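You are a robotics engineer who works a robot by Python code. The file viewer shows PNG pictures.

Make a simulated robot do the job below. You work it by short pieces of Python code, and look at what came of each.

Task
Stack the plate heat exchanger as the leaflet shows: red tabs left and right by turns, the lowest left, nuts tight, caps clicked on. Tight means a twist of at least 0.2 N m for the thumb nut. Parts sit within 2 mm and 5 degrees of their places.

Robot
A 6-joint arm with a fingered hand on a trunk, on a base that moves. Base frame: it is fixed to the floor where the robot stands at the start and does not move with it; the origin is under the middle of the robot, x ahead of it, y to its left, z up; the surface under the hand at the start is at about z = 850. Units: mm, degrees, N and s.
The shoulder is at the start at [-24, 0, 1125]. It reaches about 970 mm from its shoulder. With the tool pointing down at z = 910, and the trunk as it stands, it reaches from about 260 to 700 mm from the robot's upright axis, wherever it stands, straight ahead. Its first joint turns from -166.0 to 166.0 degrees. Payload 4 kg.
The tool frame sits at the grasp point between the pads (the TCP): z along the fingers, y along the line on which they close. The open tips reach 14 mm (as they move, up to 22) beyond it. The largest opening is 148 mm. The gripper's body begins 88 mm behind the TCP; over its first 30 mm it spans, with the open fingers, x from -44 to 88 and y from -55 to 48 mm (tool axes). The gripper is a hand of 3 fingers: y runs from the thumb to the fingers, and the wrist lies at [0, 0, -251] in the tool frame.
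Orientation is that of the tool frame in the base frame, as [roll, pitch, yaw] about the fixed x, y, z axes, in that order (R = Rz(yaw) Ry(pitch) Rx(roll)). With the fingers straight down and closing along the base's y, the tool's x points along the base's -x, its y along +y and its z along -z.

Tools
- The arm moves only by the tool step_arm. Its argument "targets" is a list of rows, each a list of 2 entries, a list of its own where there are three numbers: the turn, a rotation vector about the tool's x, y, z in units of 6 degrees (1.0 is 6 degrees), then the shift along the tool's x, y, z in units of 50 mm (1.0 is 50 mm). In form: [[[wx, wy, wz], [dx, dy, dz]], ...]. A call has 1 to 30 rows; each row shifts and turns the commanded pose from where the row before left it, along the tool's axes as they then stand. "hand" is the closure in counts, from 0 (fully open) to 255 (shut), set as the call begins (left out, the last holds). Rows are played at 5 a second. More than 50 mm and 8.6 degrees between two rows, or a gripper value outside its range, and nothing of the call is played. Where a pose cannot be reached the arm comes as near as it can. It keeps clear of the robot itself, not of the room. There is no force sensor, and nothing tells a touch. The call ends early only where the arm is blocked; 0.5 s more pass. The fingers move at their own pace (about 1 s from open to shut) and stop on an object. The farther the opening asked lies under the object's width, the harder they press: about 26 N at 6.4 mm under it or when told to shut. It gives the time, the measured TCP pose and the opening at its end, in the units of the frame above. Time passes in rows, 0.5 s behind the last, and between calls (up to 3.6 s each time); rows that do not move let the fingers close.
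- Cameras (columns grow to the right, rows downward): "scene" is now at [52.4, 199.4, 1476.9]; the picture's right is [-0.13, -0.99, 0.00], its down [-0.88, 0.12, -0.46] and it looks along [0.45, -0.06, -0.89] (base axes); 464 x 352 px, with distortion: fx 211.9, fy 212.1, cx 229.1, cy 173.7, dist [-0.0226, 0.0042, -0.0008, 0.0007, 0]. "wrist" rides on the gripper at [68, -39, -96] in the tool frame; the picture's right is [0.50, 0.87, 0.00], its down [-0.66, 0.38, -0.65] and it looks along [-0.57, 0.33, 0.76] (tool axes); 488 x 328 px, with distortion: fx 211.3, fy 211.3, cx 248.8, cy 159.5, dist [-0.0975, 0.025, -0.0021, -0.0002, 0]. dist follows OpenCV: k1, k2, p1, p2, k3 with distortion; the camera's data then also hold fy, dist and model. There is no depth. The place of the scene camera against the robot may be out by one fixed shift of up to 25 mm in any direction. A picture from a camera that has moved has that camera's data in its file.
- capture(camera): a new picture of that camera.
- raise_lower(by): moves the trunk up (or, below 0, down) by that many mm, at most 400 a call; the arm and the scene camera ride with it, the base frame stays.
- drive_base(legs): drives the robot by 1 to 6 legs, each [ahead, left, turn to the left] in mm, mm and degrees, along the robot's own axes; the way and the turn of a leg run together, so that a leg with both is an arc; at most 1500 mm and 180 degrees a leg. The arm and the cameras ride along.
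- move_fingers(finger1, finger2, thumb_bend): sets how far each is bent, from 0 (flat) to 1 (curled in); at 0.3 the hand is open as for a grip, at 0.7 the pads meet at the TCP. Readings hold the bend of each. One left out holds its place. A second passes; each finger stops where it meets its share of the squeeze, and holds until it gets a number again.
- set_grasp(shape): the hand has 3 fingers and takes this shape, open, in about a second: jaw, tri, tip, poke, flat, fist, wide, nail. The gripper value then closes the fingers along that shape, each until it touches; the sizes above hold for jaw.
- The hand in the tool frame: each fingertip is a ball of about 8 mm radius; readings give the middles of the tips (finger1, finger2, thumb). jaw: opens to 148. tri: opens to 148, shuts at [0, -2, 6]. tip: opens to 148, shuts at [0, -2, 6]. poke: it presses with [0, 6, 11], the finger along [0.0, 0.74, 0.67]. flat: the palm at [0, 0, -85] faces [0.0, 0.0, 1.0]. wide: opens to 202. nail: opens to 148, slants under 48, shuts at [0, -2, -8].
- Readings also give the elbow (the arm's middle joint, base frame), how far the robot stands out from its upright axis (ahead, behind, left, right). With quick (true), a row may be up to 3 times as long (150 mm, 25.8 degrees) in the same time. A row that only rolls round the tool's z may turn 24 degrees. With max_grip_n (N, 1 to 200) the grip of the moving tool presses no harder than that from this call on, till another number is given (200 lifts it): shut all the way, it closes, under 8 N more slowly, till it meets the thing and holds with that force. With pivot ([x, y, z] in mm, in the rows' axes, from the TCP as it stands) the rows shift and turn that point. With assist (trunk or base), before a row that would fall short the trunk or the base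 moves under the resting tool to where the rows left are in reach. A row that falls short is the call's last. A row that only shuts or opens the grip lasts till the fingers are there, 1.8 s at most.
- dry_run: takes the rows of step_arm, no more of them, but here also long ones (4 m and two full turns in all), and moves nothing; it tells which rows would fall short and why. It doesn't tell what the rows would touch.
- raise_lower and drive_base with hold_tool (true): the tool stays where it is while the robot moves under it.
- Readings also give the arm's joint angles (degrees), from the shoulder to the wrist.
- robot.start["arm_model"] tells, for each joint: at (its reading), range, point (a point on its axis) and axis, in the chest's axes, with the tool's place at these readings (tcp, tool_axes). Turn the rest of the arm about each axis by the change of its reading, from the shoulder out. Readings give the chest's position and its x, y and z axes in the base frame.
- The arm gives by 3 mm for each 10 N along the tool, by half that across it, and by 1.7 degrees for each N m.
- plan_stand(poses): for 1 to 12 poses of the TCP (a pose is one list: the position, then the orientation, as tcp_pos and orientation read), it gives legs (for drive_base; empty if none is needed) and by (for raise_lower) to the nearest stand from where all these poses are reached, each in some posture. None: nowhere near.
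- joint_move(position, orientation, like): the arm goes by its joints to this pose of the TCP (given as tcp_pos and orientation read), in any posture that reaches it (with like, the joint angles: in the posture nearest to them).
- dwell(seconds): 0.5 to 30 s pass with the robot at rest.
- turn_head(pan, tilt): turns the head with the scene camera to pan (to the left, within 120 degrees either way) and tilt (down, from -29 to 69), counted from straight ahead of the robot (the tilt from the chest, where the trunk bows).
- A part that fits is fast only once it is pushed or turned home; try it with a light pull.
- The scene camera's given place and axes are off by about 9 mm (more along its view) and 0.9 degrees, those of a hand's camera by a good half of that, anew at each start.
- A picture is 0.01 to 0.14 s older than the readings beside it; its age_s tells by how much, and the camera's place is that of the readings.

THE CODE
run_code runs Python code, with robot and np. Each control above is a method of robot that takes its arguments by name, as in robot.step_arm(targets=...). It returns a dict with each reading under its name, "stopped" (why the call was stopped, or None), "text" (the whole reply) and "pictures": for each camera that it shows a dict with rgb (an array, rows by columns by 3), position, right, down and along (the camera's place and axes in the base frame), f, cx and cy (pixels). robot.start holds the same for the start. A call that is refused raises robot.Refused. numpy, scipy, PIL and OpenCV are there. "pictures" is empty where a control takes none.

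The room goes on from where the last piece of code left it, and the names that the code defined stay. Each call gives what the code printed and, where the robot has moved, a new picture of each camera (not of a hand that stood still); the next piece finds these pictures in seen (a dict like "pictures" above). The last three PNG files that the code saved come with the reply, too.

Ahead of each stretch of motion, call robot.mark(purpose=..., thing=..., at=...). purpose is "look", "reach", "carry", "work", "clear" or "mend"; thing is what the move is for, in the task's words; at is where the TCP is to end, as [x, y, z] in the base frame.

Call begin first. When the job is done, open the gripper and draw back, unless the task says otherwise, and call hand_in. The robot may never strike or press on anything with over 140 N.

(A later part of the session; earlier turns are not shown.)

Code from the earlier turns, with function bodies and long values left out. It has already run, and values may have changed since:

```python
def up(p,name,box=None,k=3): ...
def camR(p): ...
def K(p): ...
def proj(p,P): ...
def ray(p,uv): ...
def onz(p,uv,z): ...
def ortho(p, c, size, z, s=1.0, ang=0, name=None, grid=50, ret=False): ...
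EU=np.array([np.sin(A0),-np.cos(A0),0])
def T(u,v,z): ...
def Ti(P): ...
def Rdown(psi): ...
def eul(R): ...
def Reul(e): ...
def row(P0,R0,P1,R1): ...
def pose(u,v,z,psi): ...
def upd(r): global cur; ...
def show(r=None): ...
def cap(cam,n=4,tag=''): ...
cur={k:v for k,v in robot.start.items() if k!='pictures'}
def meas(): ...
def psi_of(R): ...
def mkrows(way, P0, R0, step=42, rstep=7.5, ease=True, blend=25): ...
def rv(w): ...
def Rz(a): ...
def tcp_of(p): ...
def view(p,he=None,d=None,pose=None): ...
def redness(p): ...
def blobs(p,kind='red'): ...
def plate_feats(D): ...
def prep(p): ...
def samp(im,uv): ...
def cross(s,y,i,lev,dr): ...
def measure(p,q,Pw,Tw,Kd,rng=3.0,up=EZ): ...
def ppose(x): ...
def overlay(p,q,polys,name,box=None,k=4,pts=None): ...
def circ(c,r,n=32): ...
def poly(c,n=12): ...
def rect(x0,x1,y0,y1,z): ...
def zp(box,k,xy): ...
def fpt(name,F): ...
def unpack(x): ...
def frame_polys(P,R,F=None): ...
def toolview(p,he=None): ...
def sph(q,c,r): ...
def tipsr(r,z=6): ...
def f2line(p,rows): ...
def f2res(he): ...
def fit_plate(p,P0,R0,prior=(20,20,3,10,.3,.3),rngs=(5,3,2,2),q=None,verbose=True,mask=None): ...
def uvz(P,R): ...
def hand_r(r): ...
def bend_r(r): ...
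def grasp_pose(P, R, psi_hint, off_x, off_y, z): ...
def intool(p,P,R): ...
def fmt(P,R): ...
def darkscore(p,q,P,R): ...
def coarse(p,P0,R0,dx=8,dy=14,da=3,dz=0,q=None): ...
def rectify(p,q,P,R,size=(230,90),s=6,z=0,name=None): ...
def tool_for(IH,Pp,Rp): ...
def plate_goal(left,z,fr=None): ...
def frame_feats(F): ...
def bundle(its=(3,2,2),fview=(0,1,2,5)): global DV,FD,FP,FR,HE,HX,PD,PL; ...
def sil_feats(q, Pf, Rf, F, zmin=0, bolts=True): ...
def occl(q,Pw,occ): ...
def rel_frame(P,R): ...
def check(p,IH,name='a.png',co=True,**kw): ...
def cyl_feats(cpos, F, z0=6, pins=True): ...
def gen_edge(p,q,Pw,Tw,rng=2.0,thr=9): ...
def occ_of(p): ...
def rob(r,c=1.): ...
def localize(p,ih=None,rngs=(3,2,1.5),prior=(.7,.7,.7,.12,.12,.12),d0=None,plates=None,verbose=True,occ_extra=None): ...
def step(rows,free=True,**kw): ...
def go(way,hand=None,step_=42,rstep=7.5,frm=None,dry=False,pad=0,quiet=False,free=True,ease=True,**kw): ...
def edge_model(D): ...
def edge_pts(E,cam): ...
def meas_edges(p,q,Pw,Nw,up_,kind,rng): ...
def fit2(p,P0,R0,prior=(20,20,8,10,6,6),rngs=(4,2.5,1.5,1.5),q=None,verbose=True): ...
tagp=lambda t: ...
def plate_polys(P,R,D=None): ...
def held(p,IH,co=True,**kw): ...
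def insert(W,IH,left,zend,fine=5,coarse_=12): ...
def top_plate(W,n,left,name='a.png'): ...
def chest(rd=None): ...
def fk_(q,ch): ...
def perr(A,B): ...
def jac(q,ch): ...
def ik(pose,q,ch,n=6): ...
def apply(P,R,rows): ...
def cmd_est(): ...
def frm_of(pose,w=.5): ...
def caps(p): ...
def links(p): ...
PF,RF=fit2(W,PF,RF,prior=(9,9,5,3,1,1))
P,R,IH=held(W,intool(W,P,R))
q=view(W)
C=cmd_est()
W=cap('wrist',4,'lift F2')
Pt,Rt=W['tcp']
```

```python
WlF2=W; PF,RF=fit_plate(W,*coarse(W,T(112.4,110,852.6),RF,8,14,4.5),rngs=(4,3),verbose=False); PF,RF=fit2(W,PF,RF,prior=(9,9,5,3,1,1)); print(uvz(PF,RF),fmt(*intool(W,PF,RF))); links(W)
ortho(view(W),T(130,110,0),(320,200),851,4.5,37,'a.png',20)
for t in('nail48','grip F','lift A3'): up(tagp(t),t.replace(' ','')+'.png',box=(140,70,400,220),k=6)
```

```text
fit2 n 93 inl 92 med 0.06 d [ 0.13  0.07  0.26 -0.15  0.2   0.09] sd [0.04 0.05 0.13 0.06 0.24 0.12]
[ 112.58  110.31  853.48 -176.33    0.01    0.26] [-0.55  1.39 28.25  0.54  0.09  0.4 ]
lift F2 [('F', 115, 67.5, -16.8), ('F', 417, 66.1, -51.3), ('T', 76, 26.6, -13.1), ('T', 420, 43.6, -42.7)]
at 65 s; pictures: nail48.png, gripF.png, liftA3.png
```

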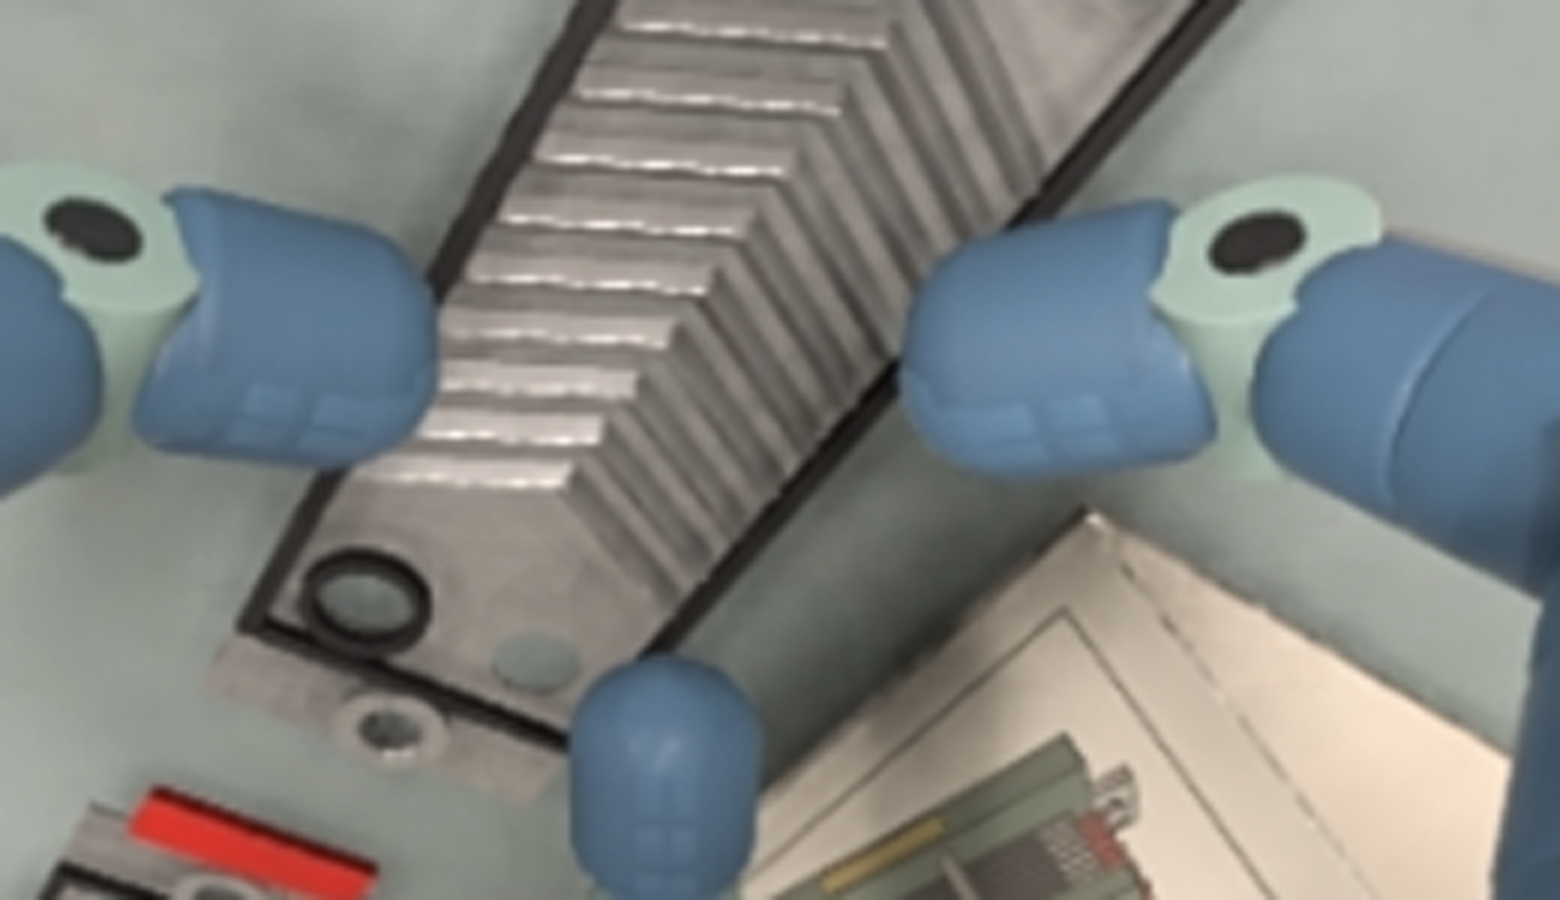

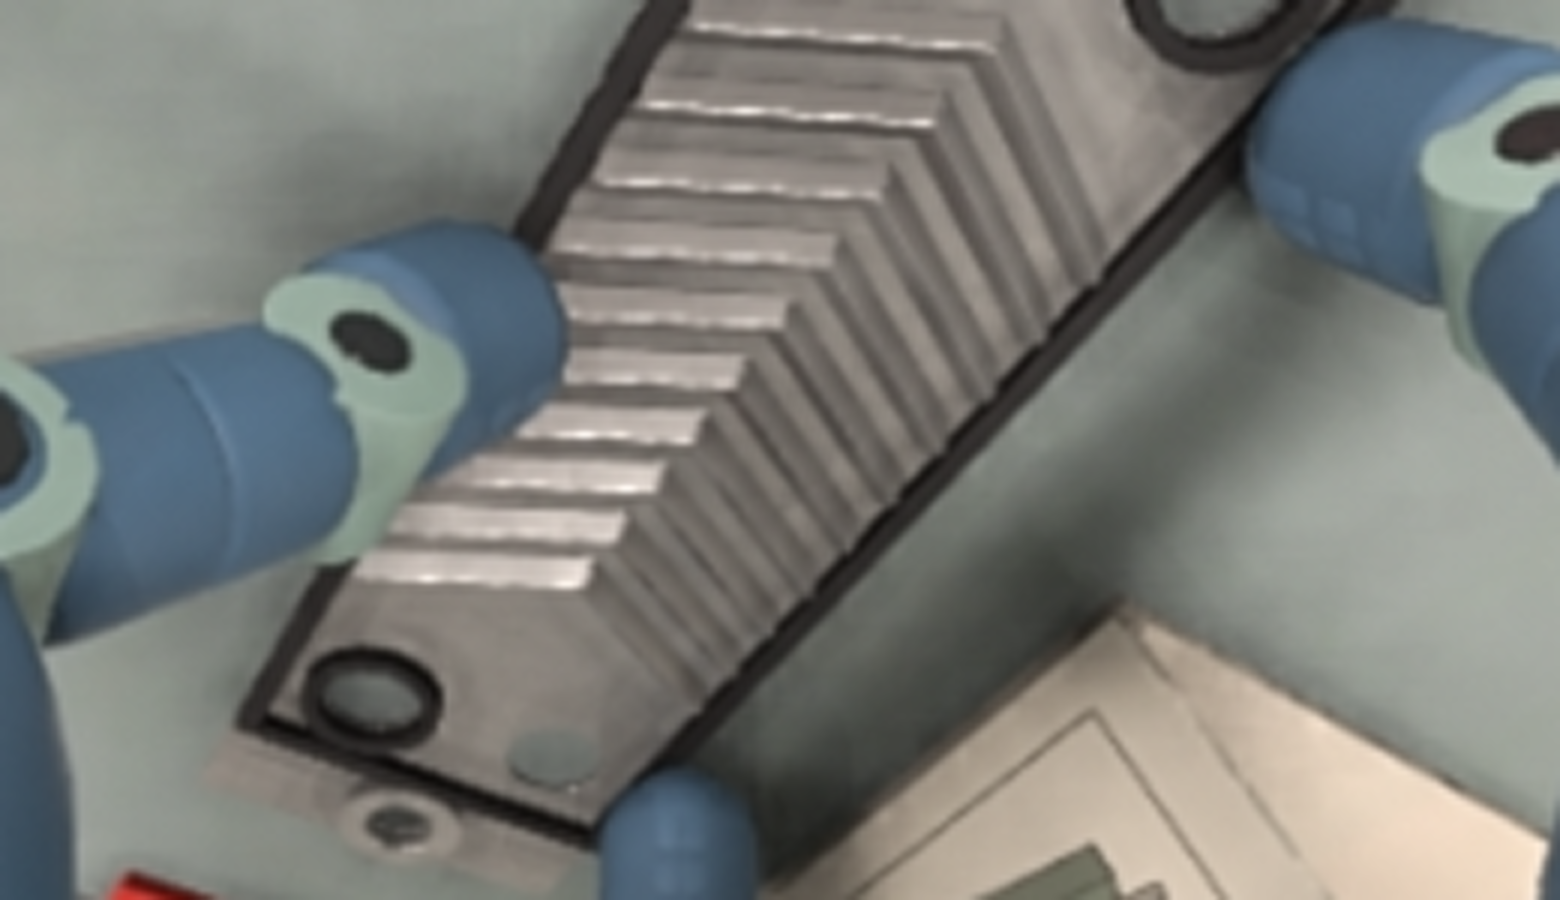

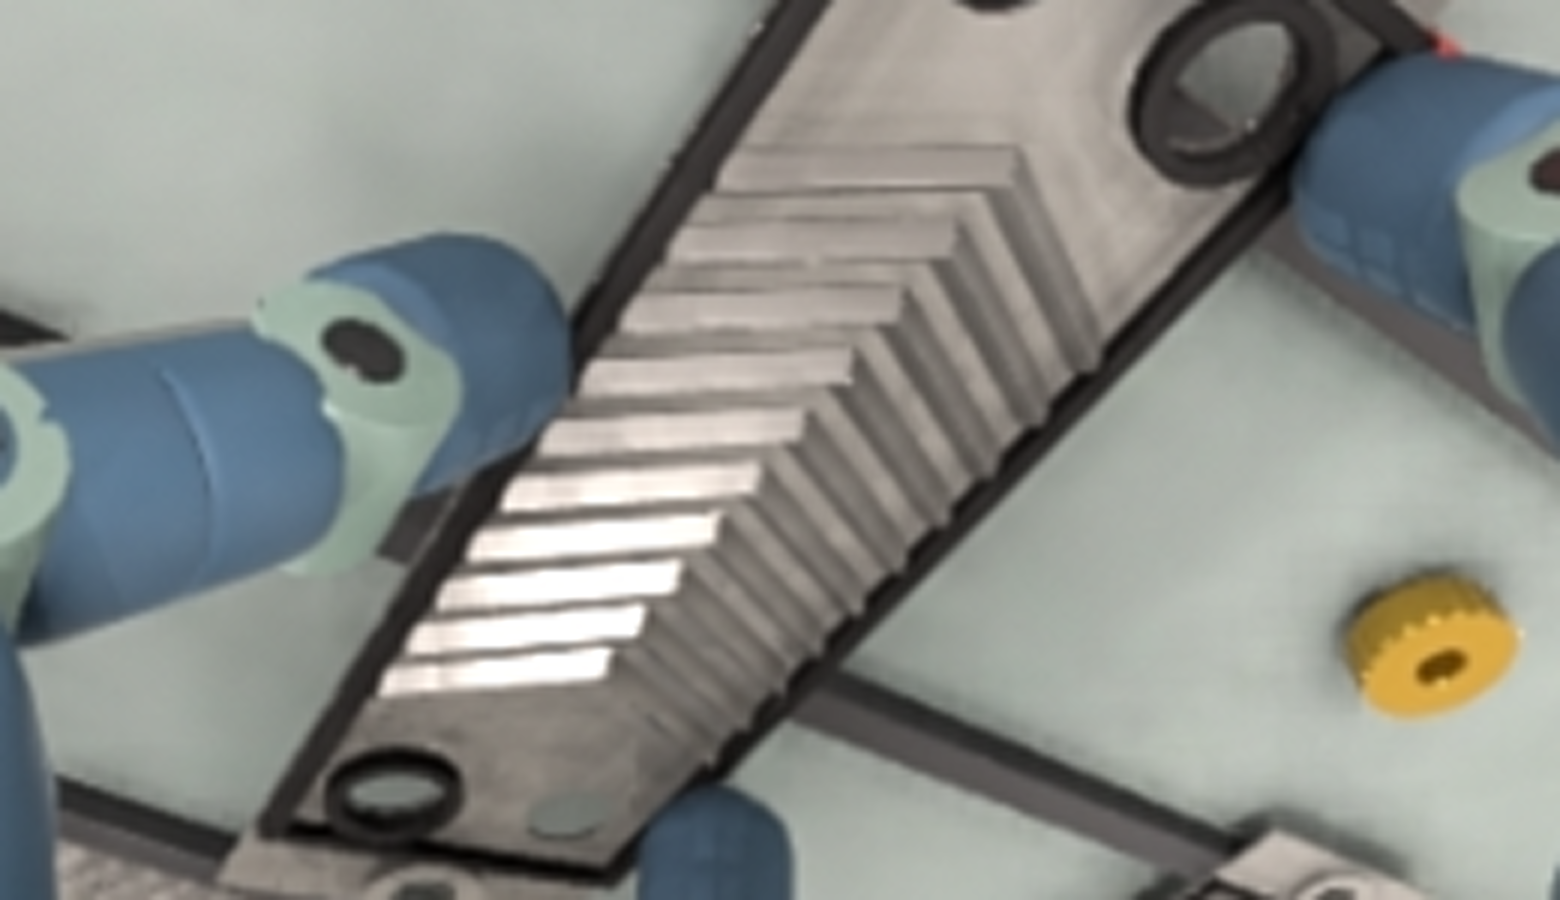

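```python
tg=grasp_pose(PF,RF,37,-46,-12,874)
robot.mark(purpose='mend',thing='third plate',at=list(tg[0]-[0,0,15]))
go([(tg[0]+[0,0,5],tg[1]),tg],frm=frm_of(W['tcp']),hand=117,step=14,pad=2,max_grip_n=6)
W=cap('wrist',4,'pre F8'); view(W); PF,RF=fit2(W,PF,RF,prior=(9,9,5,3,1,1)); print(uvz(PF,RF),fmt(*intool(W,PF,RF))); links(W)
q=view(W); Pt,Rt=W['tcp']
overlay(W,q,plate_polys(PF,RF)+[sph(q,Pt+Rt@c,8) for c in cur['fingertips']],'a.png',box=(110,20,420,260),k=4.8,pts=W['m'])
```

```text
t 66.9 stopped None tcp [553.8, 219.8, 873.0] uvz [ 64.7 118.8 873. ] ori [-179.9, -0.1, 130.6] w 80.4 nail bend [0.48, 0.48, 0.49] 
 tips [[42.3, 24.2, 6.1], [-41.7, 24.2, 6.3], [-0.3, -48.4, 6.5]] 
 q [16.2, 42.0, 0.0, 85.5, 3.1, 45.4, -22.7] base [32.5, 31.8, 36.5] chest [-14.3, 1.0, 1129.6]
 err uvz [-1.2  -0.57 -1.  ] rot [ 0.01  0.14 -0.07]
fit2 n 129 inl 129 med 0.08 d [-0.03 -0.4  -0.12  0.    0.14 -0.08] sd [0.05 0.03 0.09 0.03 0.19 0.06]
[ 112.58  110.71  853.36 -176.33    0.16    0.18] [-46.68 -11.02  20.56  -0.01  -0.06   0.31]
pre F8 [('F', 107, 60.3, -15.1), ('F', 372, 63.2, -49.4), ('T', 109, 52.9, -18.1), ('T', 691, 64.1, -50.1)]
at 67 s; pictures: scene, wrist, a.png
```

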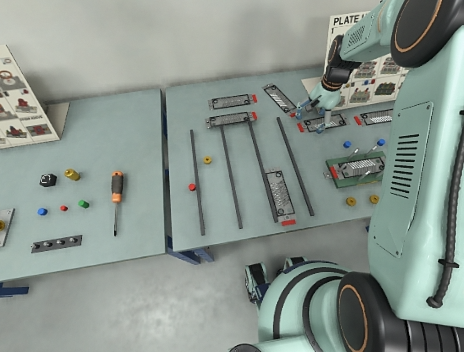

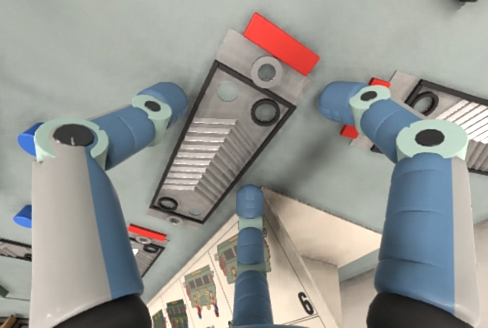

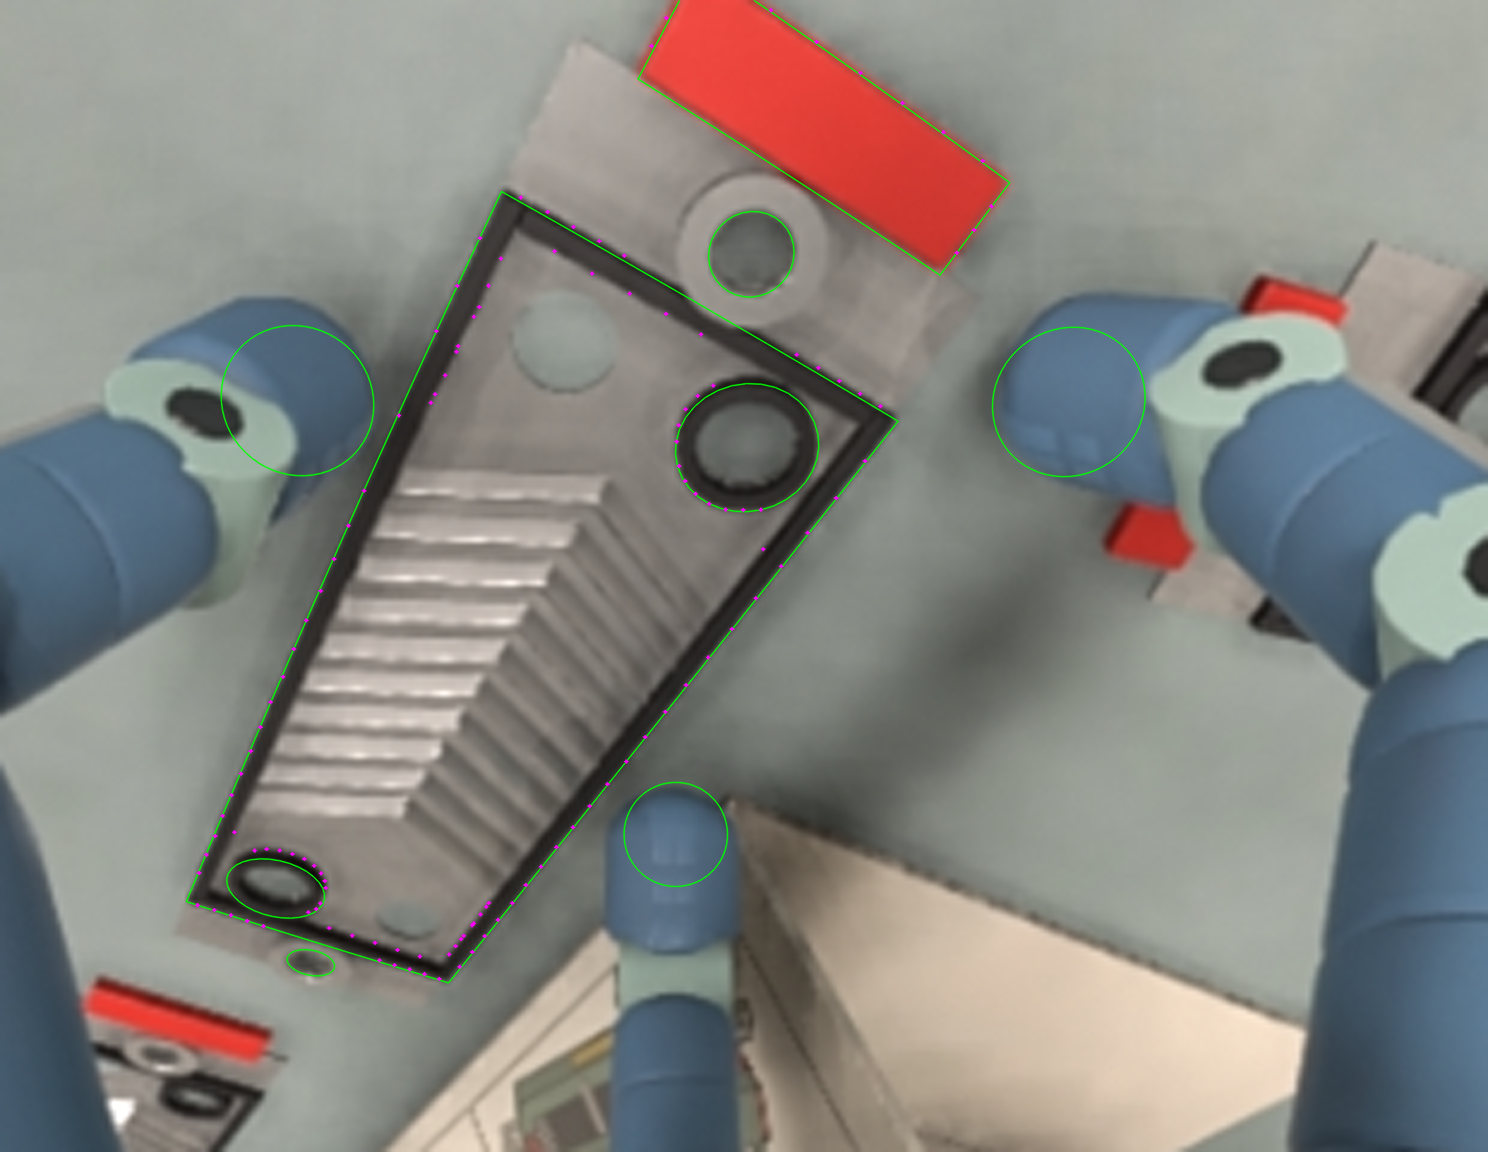

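```python
tg=grasp_pose(PF,RF,37,-46,-12,PF[2]-2.2+14.0-0.5)
go(tg,frm=W['tcp'],step=4,free=False,ease=False)
Wt=cap('wrist',4,'touch F8'); P,R,IH=held(Wt,intool(Wt,PF,RF) if view(Wt) else None,co=False)
Z=[[0,0,0],[0,0,0]]
r=step([Z]*5,False,hand=255,max_grip_n=8); show()
W=cap('wrist',4,'grip F8'); view(W); Pt,Rt=W['tcp']
P,R=coarse(W,Pt+Rt@IH[0],Rt@IH[1],6,10,6,3); P,R,IH=held(W,intool(W,P,R)); links(W); print('cmd z',cmd_est()[0][2])
q=view(W)
overlay(W,q,plate_polys(P,R)+[sph(q,Pt+Rt@c,8) for c in cur['fingertips']],'a.png',box=(110,20,420,260),k=4.8,pts=W['m'])
```

```text
t 68.0 stopped None tcp [555.8, 218.0, 865.4] uvz [ 67.4 119.3 865.4] ori [179.8, 0.1, 130.7] w 80.1 nail bend [0.48, 0.48, 0.49] 
 tips [[42.3, 24.2, 6.1], [-41.7, 24.2, 6.3], [-0.3, -48.4, 6.5]] 
 q [16.2, 42.8, 0.0, 85.5, 3.0, 44.1, -22.7] base [32.4, 31.8, 36.5] chest [-14.5, 0.9, 1129.6]
 err uvz [ 1.44 -0.45  0.74] rot [ 0.05 -0.22  0.03]
fit2 n 124 inl 123 med 0.06 d [-0.67  0.58 -0.3   0.03  0.22 -0.18] sd [0.04 0.03 0.08 0.03 0.18 0.06]
in hand [-45.35 -11.79  12.36  -0.01  -0.52  -0.1 ] world [ 113.29  110.17  853.06 -176.3     0.37    0.  ]
t 71.7 stopped None tcp [555.5, 218.8, 863.7] uvz [ 66.5 119.5 863.7] ori [179.9, 0.2, 130.7] w 0.0 nail bend [0.75, 0.75, 0.64] 
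 tips [[5.6, 3.1, -6.7], [-5.0, 1.6, -7.4], [0.0, -7.7, -8.1]] 
 q [16.2, 42.9, 0.0, 85.5, 2.9, 44.1, -22.5] base [32.5, 31.8, 36.5] chest [-14.2, 1.0, 1129.6]
fit2 n 95 inl 94 med 0.06 d [ 0.03  0.05  0.43 -0.07  0.35 -0.18] sd [0.04 0.04 0.09 0.04 0.21 0.06]
in hand [-44.88 -12.43  11.39  -0.02  -0.35   0.01] world [ 112.12  110.56  852.28 -176.28    0.26    0.24]
grip F8 [('F', 82, 27.9, -15.0), ('F', 258, 48.5, -41.1), ('T', 85, 29.3, -17.0), ('T', 466, 49.8, -43.9)]
cmd z 864.2243881746593
at 72 s; pictures: scene, wrist, a.png
```

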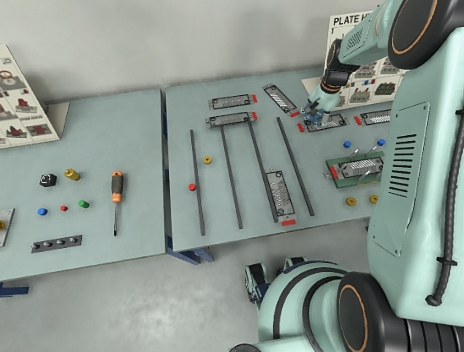

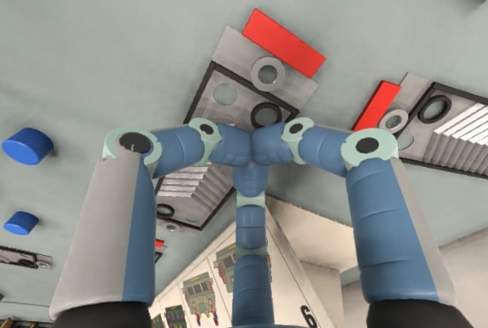

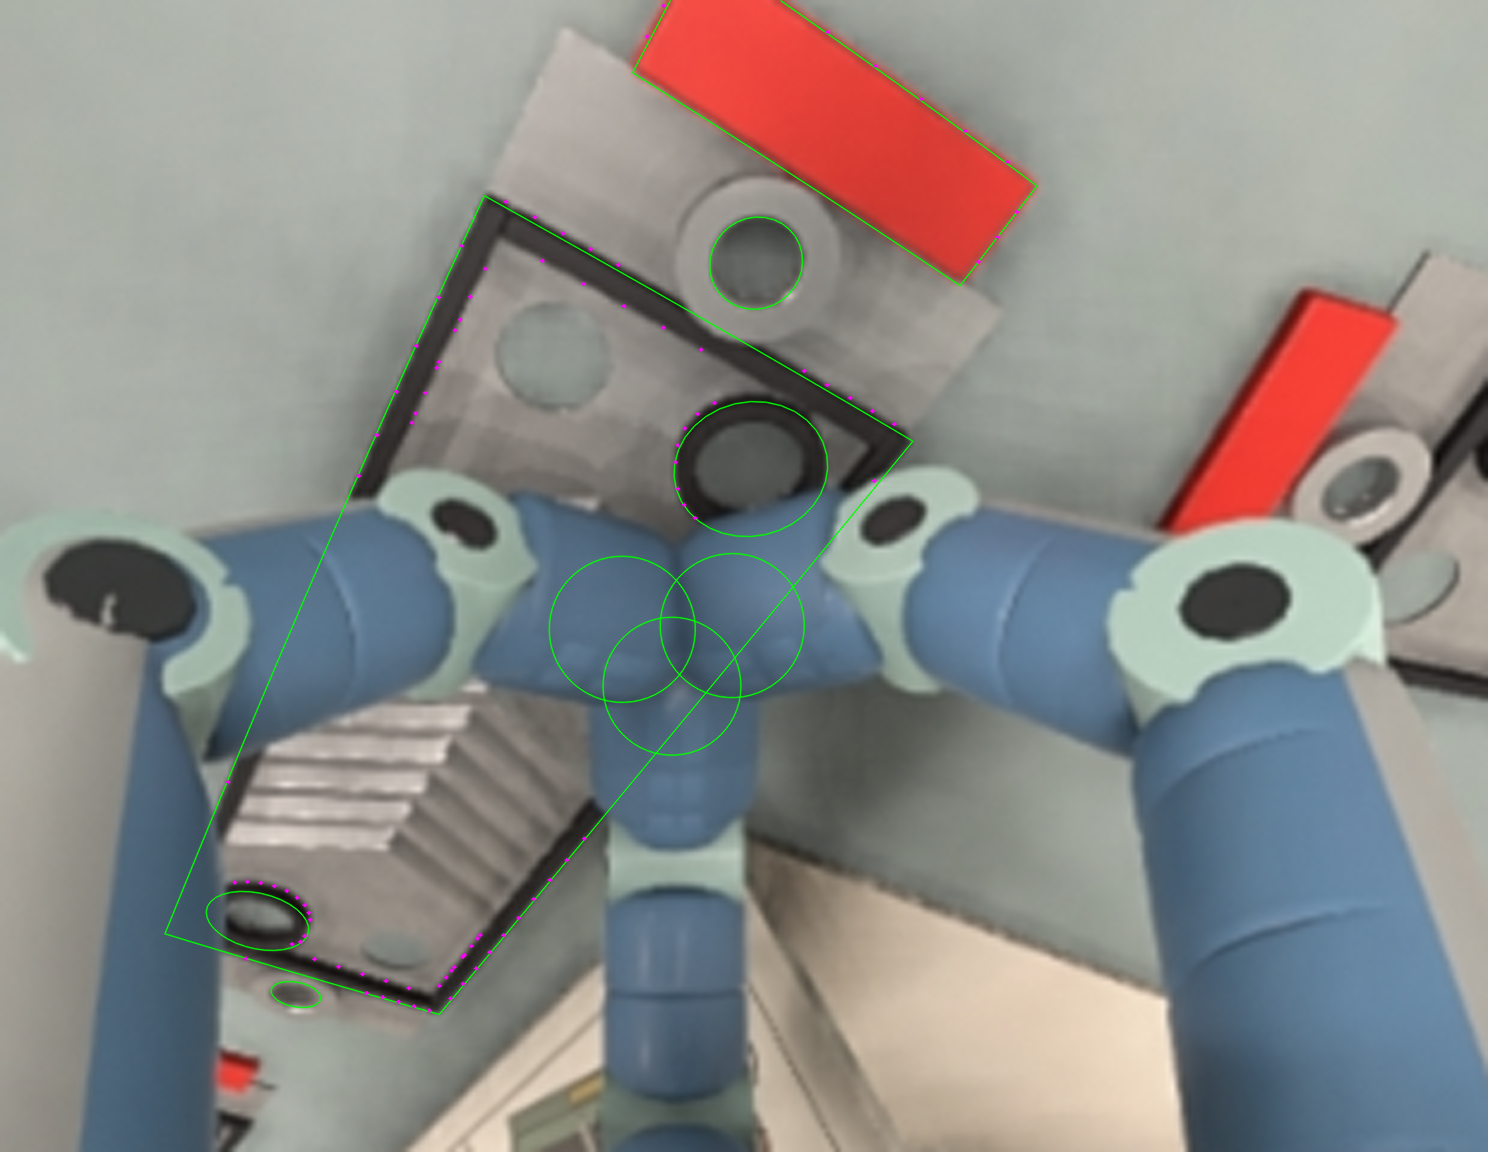

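```python
C=cmd_est()
r=go((C[0]+[0,0,3],C[1]),frm=C,step=3,ease=False,hand=150,pad=4); W=cap('wrist',2,'n150'); links(W)
r=step([Z]*2,True,hand=132); show(); W=cap('wrist',2,'n132'); links(W)
```

```text
t 73.1 stopped None tcp [557.1, 218.5, 867.6] uvz [ 67.7 120.6 867.6] ori [179.9, 0.2, 130.7] w 60.2 nail bend [0.55, 0.55, 0.46] 
 tips [[32.4, 18.9, -0.9], [-33.0, 18.7, -0.1], [0.3, -38.3, -0.5]] 
 q [16.2, 42.6, 0.0, 85.5, 2.8, 44.4, -22.5] base [32.5, 31.8, 36.5] chest [-14.2, 1.0, 1129.6]
 err uvz [1.25 0.54 0.38] rot [-0.04 -0.06  0.1 ]
n150 [('F', 109, 55.3, -17.4), ('F', 397, 64.3, -50.2), ('T', 125, 51.2, -21.2)]
t 73.9 stopped None tcp [557.1, 218.5, 867.7] uvz [ 67.7 120.6 867.7] ori [179.9, 0.2, 130.7] w 71.4 nail bend [0.51, 0.5, 0.5] 
 tips [[38.5, 20.8, 6.1], [-37.6, 22.3, 6.1], [1.0, -43.5, 5.1]] 
 q [16.2, 42.6, 0.0, 85.5, 2.8, 44.4, -22.5] base [32.5, 31.8, 36.5] chest [-14.2, 1.0, 1129.6]
n132 [('F', 104, 56.6, -14.0), ('F', 360, 61.7, -48.4), ('T', 111, 50.5, -18.5), ('T', 676, 63.6, -49.8)]
at 74 s; pictures: scene, wrist
```

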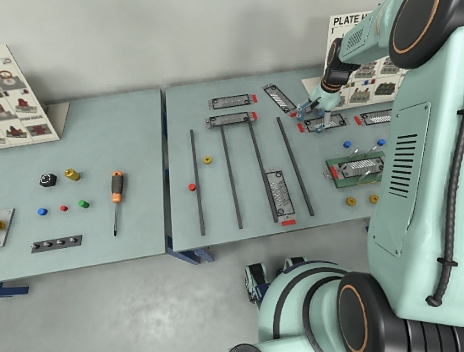

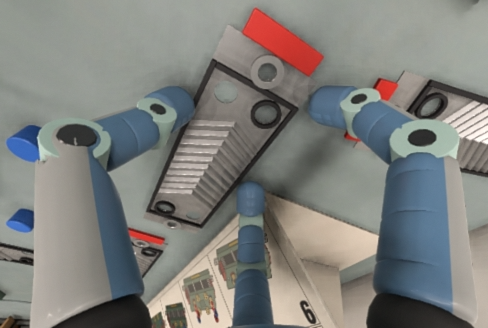

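```python
view(W); PF,RF=fit2(W,PF,RF,prior=(9,9,5,3,1,1)); print(uvz(PF,RF),fmt(*intool(W,PF,RF)))
tg=grasp_pose(PF,RF,37,0,-11.7,PF[2]-2.2+14.0-1.0); Pt,Rt=W['tcp']
robot.mark(purpose='mend',thing='third plate',at=list(tg[0]))
go([(Pt+[0,0,6]+6*EU,tg[1]),(tg[0]+[0,0,9]-3*EU,tg[1]),(tg[0]+[0,0,4],tg[1]),tg],frm=W['tcp'],hand=118,step=12,free=False)
Wt=cap('wrist',4,'touch F9'); P,R,IH=held(Wt,intool(Wt,PF,RF) if view(Wt) else None,co=False); print('cmd z',cmd_est()[0][2])
```

```text
fit2 n 122 inl 122 med 0.08 d [-0.5  -0.49 -0.16  0.01 -0.06  0.03] sd [0.04 0.03 0.08 0.03 0.18 0.06]
[ 113.05  111.24  853.2  -176.31    0.1     0.21] [-44.84 -12.43  14.34  -0.02  -0.23  -0.02]
t 75.4 stopped None tcp [584.5, 184.4, 864.3] uvz [111.5 122.  864.3] ori [179.9, 0.1, 130.7] w 79.3 nail bend [0.49, 0.49, 0.48] 
 tips [[41.3, 24.0, 5.6], [-40.3, 23.6, 6.0], [-0.5, -48.2, 4.5]] 
 q [20.3, 45.2, 0.0, 80.9, 3.6, 46.8, -27.0] base [32.5, 31.8, 36.5] chest [-14.3, 1.0, 1129.6]
 err uvz [-0.84 -0.92  0.3 ] rot [-0.01 -0.14  0.01]
fit2 n 94 inl 94 med 0.06 d [ 1.1   1.28 -0.68 -0.04  0.    0.03] sd [0.04 0.03 0.09 0.04 0.19 0.08]
in hand [  0.24 -11.88  11.86   0.04  -0.2    0.14] world [ 112.03  109.89  852.51 -176.35    0.1     0.24]
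cmd z 863.8508003342777
at 75 s; pictures: scene, wrist
```

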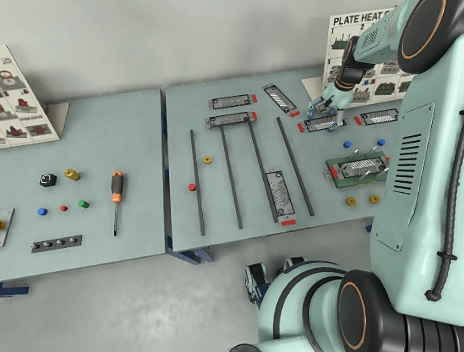

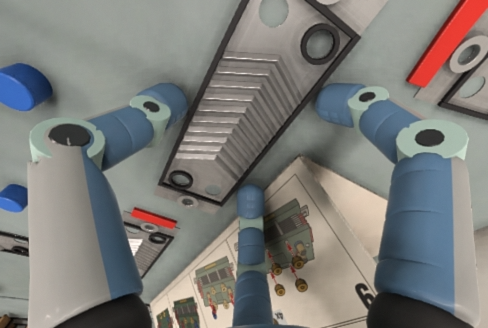

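```python
dz=lambda d:[[0,0,0],[0,0,d/50]]
def look(tag,dy=10,da=3,dzz=3,img=True):
    global W,P,R,IH
    W=cap('wrist',4,tag); view(W); Pt,Rt=W['tcp']
    P,R=coarse(W,Pt+Rt@IH[0],Rt@IH[1],4,dy,da,dzz); P,R,IH=held(W,intool(W,P,R),co=True); links(W); print('cmd z',cmd_est()[0][2].round(1))
    if img: q=view(W); overlay(W,q,plate_polys(P,R)+[sph(q,Pt+Rt@c,8) for c in cur['fingertips']],'a.png',box=(110,20,420,260),k=4.8,pts=W['m'])
r=step([dz(2.0),dz(1.0)],False,hand=138,max_grip_n=14); show(); IH=(IH[0]-[0,0,2],IH[1])
look('grip F9')
```

```text
t 76.3 stopped None tcp [585.3, 184.7, 863.4] uvz [111.7 122.8 863.4] ori [179.9, 0.1, 130.7] w 67.5 nail bend [0.52, 0.52, 0.48] 
 tips [[36.5, 21.7, 2.5], [-36.2, 21.1, 2.8], [0.2, -42.9, 3.2]] 
 q [20.3, 45.4, 0.0, 80.8, 3.6, 46.6, -27.0] base [32.5, 31.8, 36.5] chest [-14.4, 0.9, 1129.6]
fit2 n 89 inl 89 med 0.07 d [ 0.16  0.03  0.52 -0.06  0.93 -0.08] sd [0.04 0.03 0.09 0.04 0.19 0.08]
in hand [  0.01 -11.27   9.55  -0.04  -0.31   0.11] world [ 112.75  110.6   853.39 -176.26    0.24    0.15]
grip F9 [('F', 101, 57.0, -15.5), ('F', 374, 63.2, -49.4), ('T', 116, 50.5, -20.2), ('T', 713, 64.9, -50.6)]
cmd z 860.9
at 76 s; pictures: scene, wrist, a.png
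```

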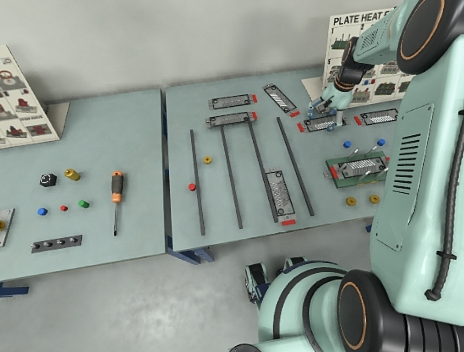

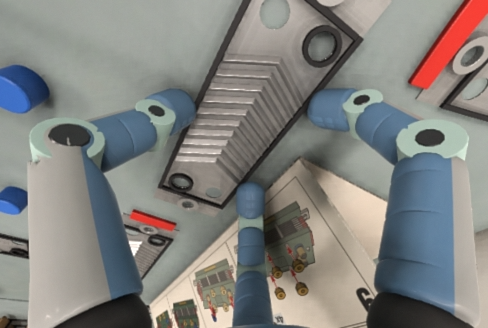

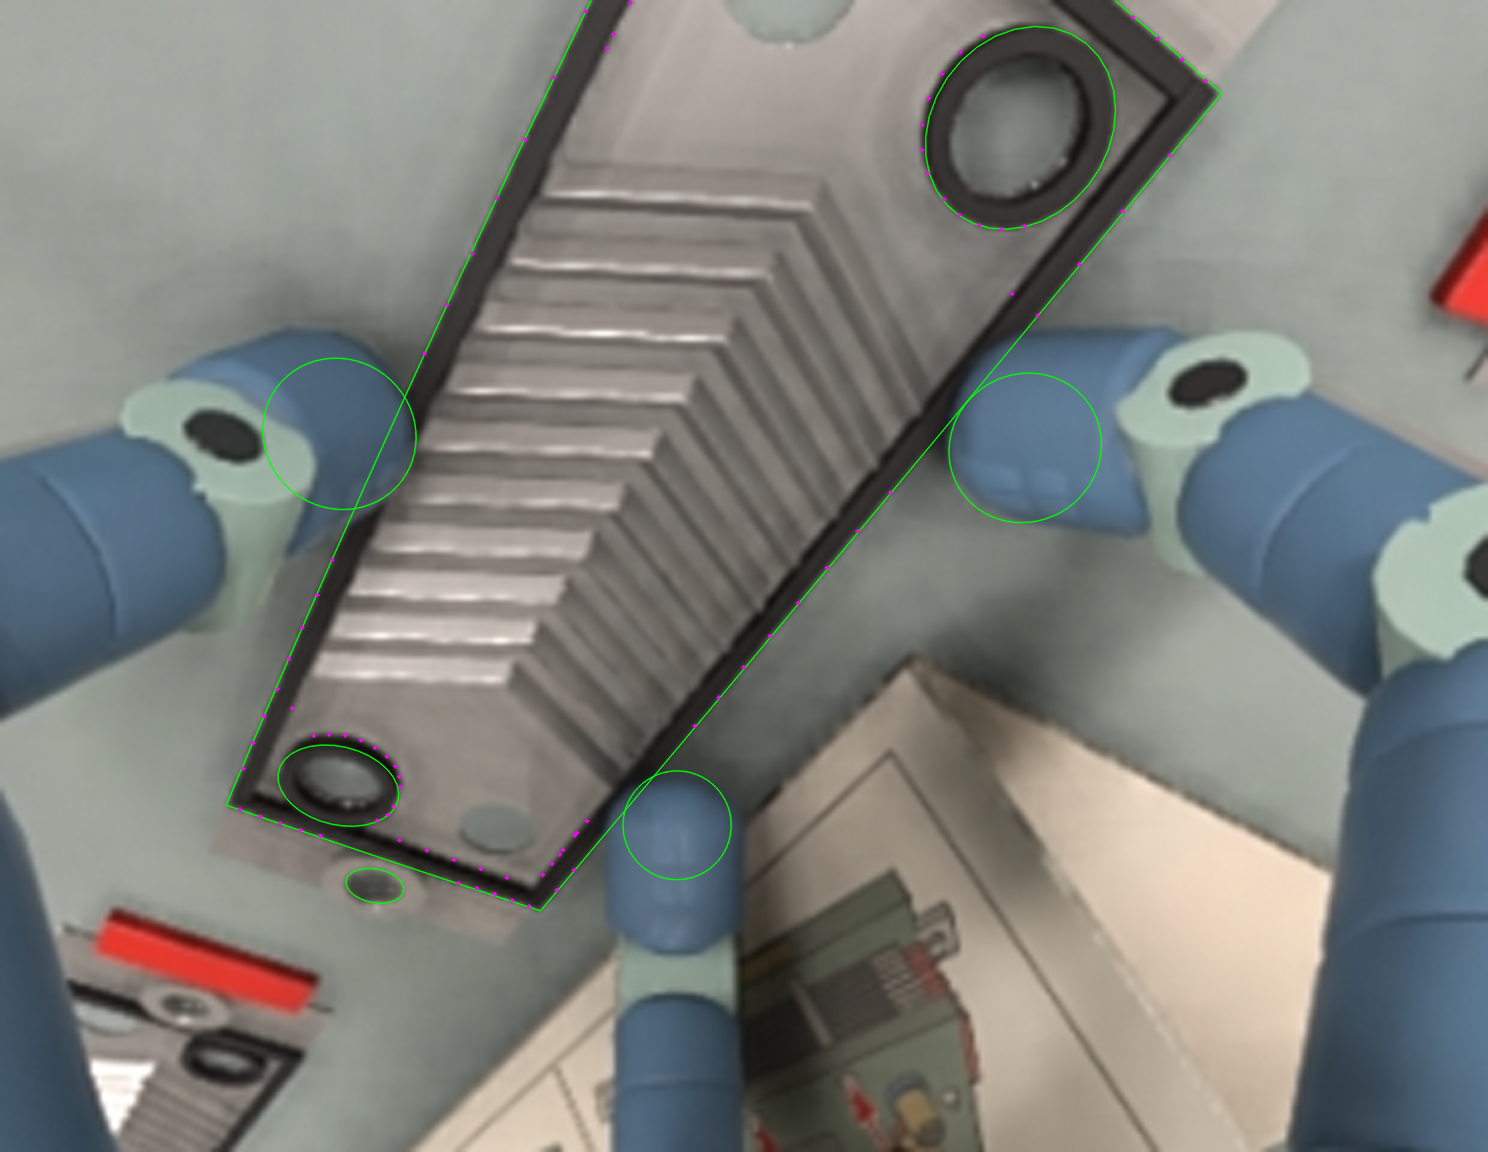

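```python
r=step([dz(2.5),dz(1.5)],False,hand=152); show(); IH=(IH[0]-[0,0,3],IH[1])
look('grip F10')
```

```text
t 76.9 stopped None tcp [586.0, 185.2, 862.2] uvz [111.7 123.7 862.2] ori [-179.9, 0.1, 130.7] w 66.2 nail bend [0.55, 0.55, 0.48] 
 tips [[32.2, 20.3, 2.4], [-32.1, 20.1, 2.0], [-0.5, -40.8, 2.9]] 
 q [20.3, 45.7, 0.0, 80.5, 3.4, 46.7, -26.8] base [32.5, 31.8, 36.5] chest [-14.6, -0.4, 1130.3]
fit2 n 89 inl 89 med 0.06 d [ 0.14  0.04  0.48 -0.08  0.77 -0.03] sd [0.04 0.03 0.09 0.04 0.19 0.08]
in hand [  0.1  -11.43   8.82  -0.04  -0.07   0.1 ] world [ 112.21  111.74  853.33 -176.29    0.15    0.2 ]
grip F10 [('F', 102, 53.0, -17.2), ('F', 347, 61.3, -49.1), ('T', 120, 49.5, -20.4), ('T', 703, 64.6, -50.4)]
cmd z 856.9
at 77 s; pictures: scene, wrist, a.png
```

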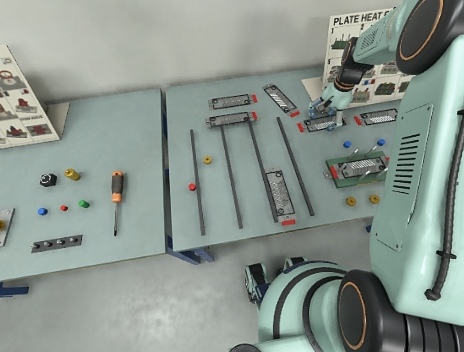

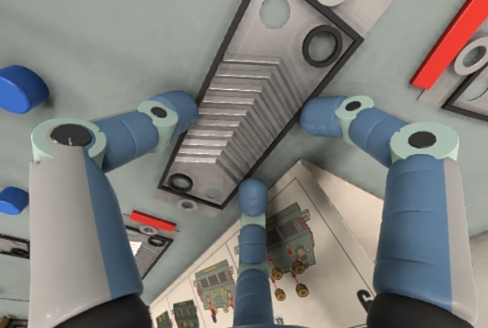

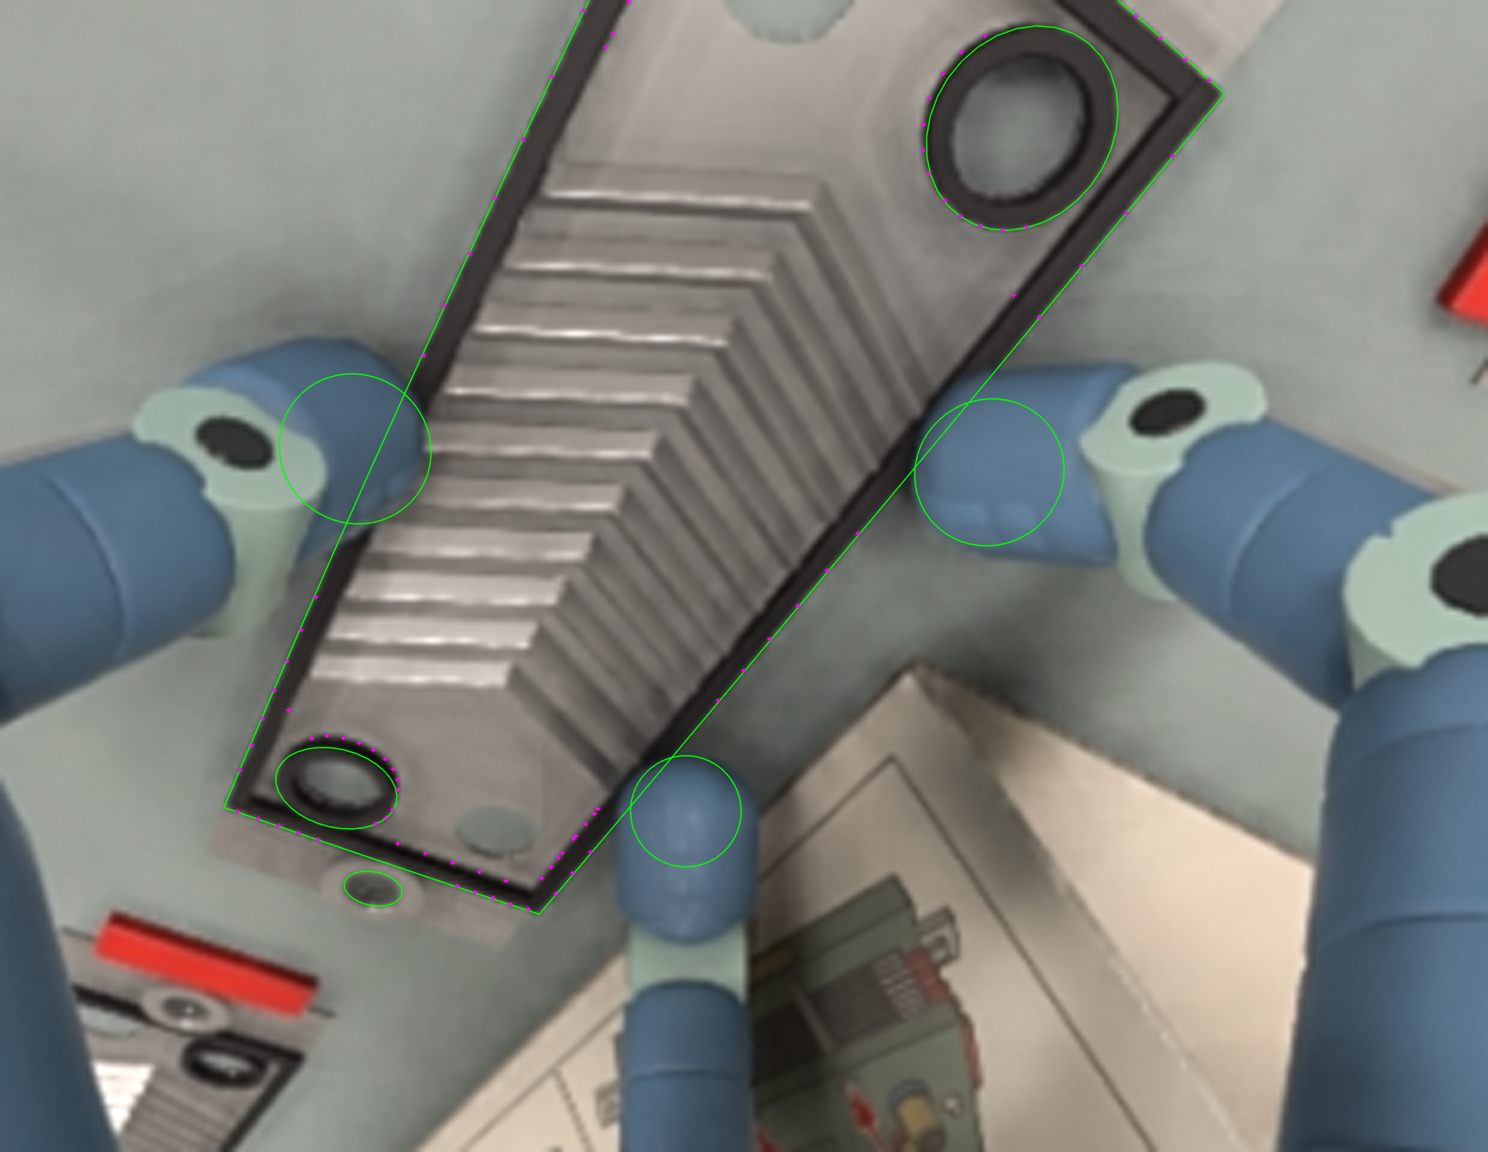

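```python
robot.mark(purpose='carry',thing='third plate',at=list(T(154,-98,925)))
r=step([dz(-3),dz(-3),dz(-4),dz(-5),dz(-5)],True,hand=165); show()
W=cap('wrist',4,'lift F3')
```

```text
t 78.4 stopped None tcp [583.2, 184.9, 878.4] uvz [110.3 121.2 878.4] ori [-180.0, 0.1, 130.7] w 37.3 nail bend [0.69, 0.69, 0.54] 
 tips [[16.0, 10.1, -7.5], [-16.3, 9.3, -7.0], [-0.3, -25.0, -4.8]] 
 q [20.3, 43.8, 0.0, 81.1, 3.5, 47.9, -26.9] base [32.4, 31.8, 36.5] chest [-14.0, 1.8, 1128.4]
at 79 s; pictures: scene, wrist
```

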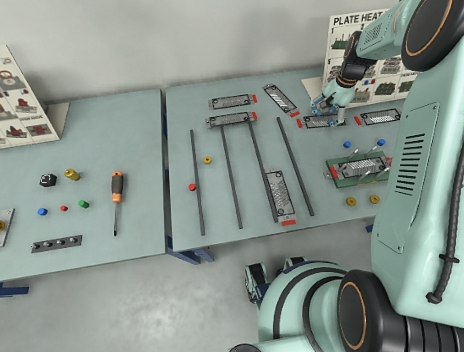

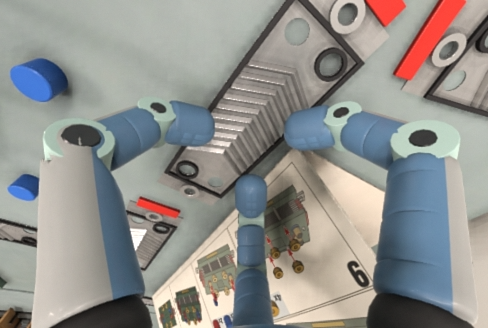

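```python
PF,RF=fit_plate(W,*coarse(W,T(112.4,112,852.6),RF,10,14,12),rngs=(4,3),verbose=False); PF,RF=fit2(W,PF,RF,prior=(9,9,5,3,1,1)); print(uvz(PF,RF),fmt(*intool(W,PF,RF))); links(W)
ortho(view(W),T(130,110,0),(320,200),851,4.5,37,'a.png',20)
```

```text
fit2 n 97 inl 97 med 0.07 d [ 0.01  0.04  0.34 -0.09  0.44 -0.02] sd [0.04 0.04 0.1  0.05 0.19 0.1 ]
[113.01 118.95 853.4  176.61   0.19   0.3 ] [-2.68 -2.1  24.58  7.06 -0.19  0.16]
lift F3 [('F', 91, 60.8, -45.9), ('T', 66, 50.5, -17.5), ('T', 571, 62.2, -48.9)]
at 79 s; pictures: a.png
```

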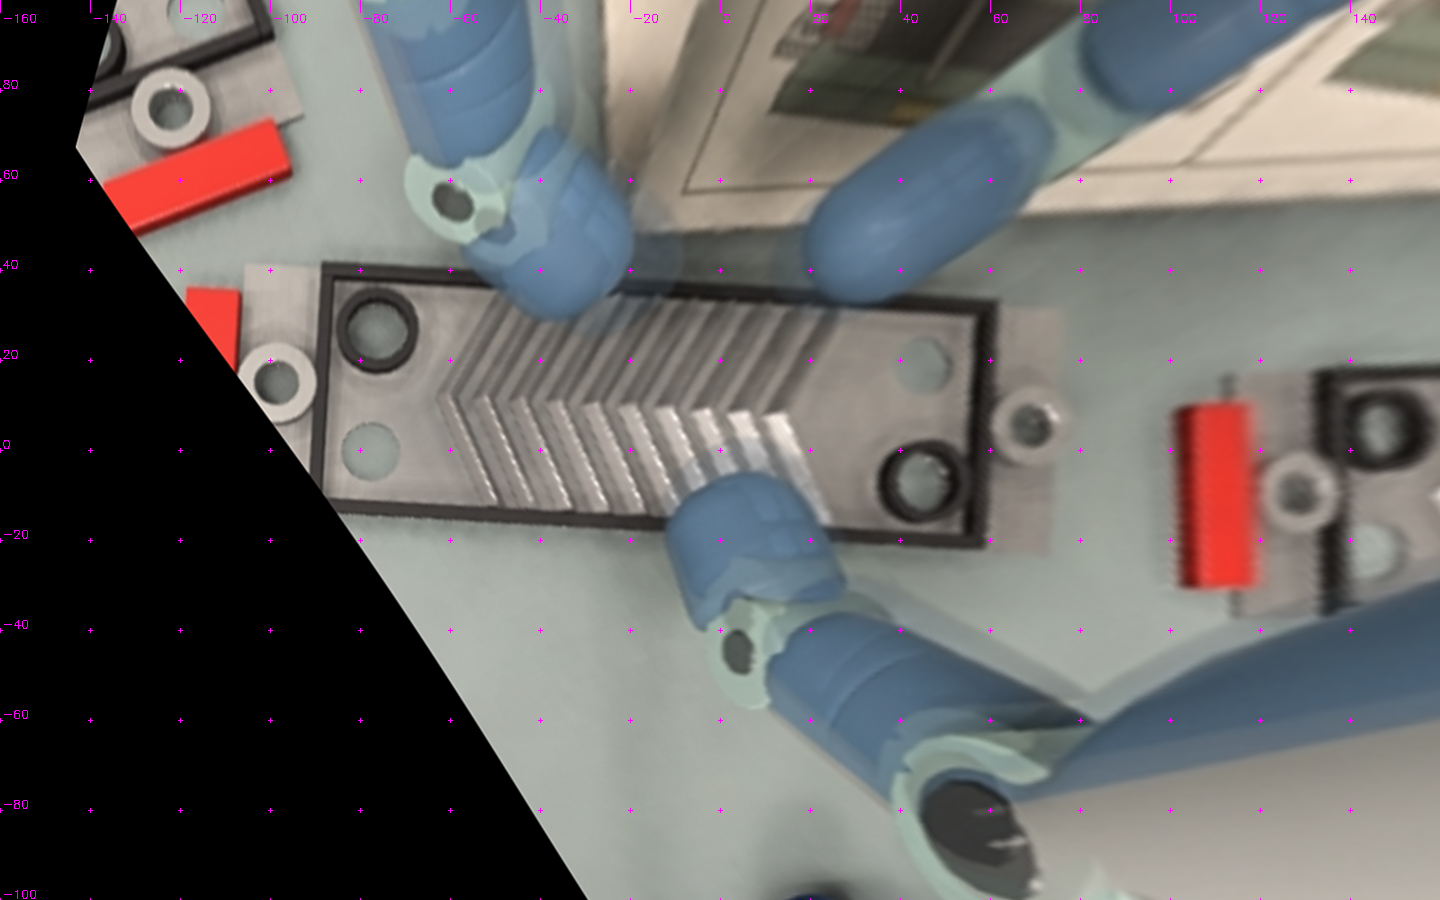

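```python
robot.mark(purpose='mend',thing='third plate',at=list(T(113,120,866)))
r=upd(robot.move_fingers(finger1=0.42,finger2=0.42,thumb_bend=0.59)); show()
tg=grasp_pose(PF,RF,37,0,-1.2,874); view(W)
go(tg,frm=frm_of(W['tcp']),step=3,rstep=2,max_grip_n=200)
W=cap('wrist',4,'pre F11'); view(W); PF,RF=fit2(W,*coarse(W,PF,RF,4,4,1.5),prior=(9,9,5,3,1,1)); print(uvz(PF,RF),fmt(*intool(W,PF,RF))); links(W)
```

```text
t 79.8 stopped None tcp [583.1, 184.9, 878.1] uvz [110.2 121.2 878.1] ori [-180.0, 0.1, 130.7] w 45.7 fingers bend [0.49, 0.49, 0.58] 
 tips [[41.5, 23.7, 2.4], [-40.3, 24.6, 1.8], [-0.1, -20.5, -1.7]] 
 q [20.3, 43.9, 0.0, 81.1, 3.5, 47.9, -26.9] base [32.5, 31.8, 36.5] chest [-14.0, 1.8, 1128.4]
t 81.2 stopped None tcp [583.7, 182.3, 873.5] uvz [112.7 120.1 873.5] ori [179.9, 0.0, 123.7] w 62.6 fingers bend [0.42, 0.42, 0.59] 
 tips [[52.1, 30.0, 7.1], [-51.8, 30.2, 5.1], [-0.2, -28.3, 6.5]] 
 q [20.6, 44.3, 0.0, 81.0, 3.5, 47.7, -20.2] base [32.5, 31.8, 36.5] chest [-14.0, 1.8, 1128.4]
 err uvz [-0.42 -0.07 -0.5 ] rot [ 0.06 -0.08  0.09]
fit2 n 96 inl 96 med 0.05 d [-0.42  0.1  -0.64 -0.04 -0.15 -0.06] sd [0.04 0.04 0.11 0.04 0.18 0.1 ]
[113.49 119.82 852.76 176.58   0.03   0.24] [-0.26 -0.74 20.59  0.08 -0.08  0.17]
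pre F11 [('F', 115, 67.4, -16.8), ('F', 413, 66.0, -51.2), ('T', 77, 53.4, -85.8), ('T', 90, 38.1, -17.1), ('T', 448, 53.8, -83.7), ('T', 537, 55.8, -45.8)]
at 81 s; pictures: scene, wrist
```

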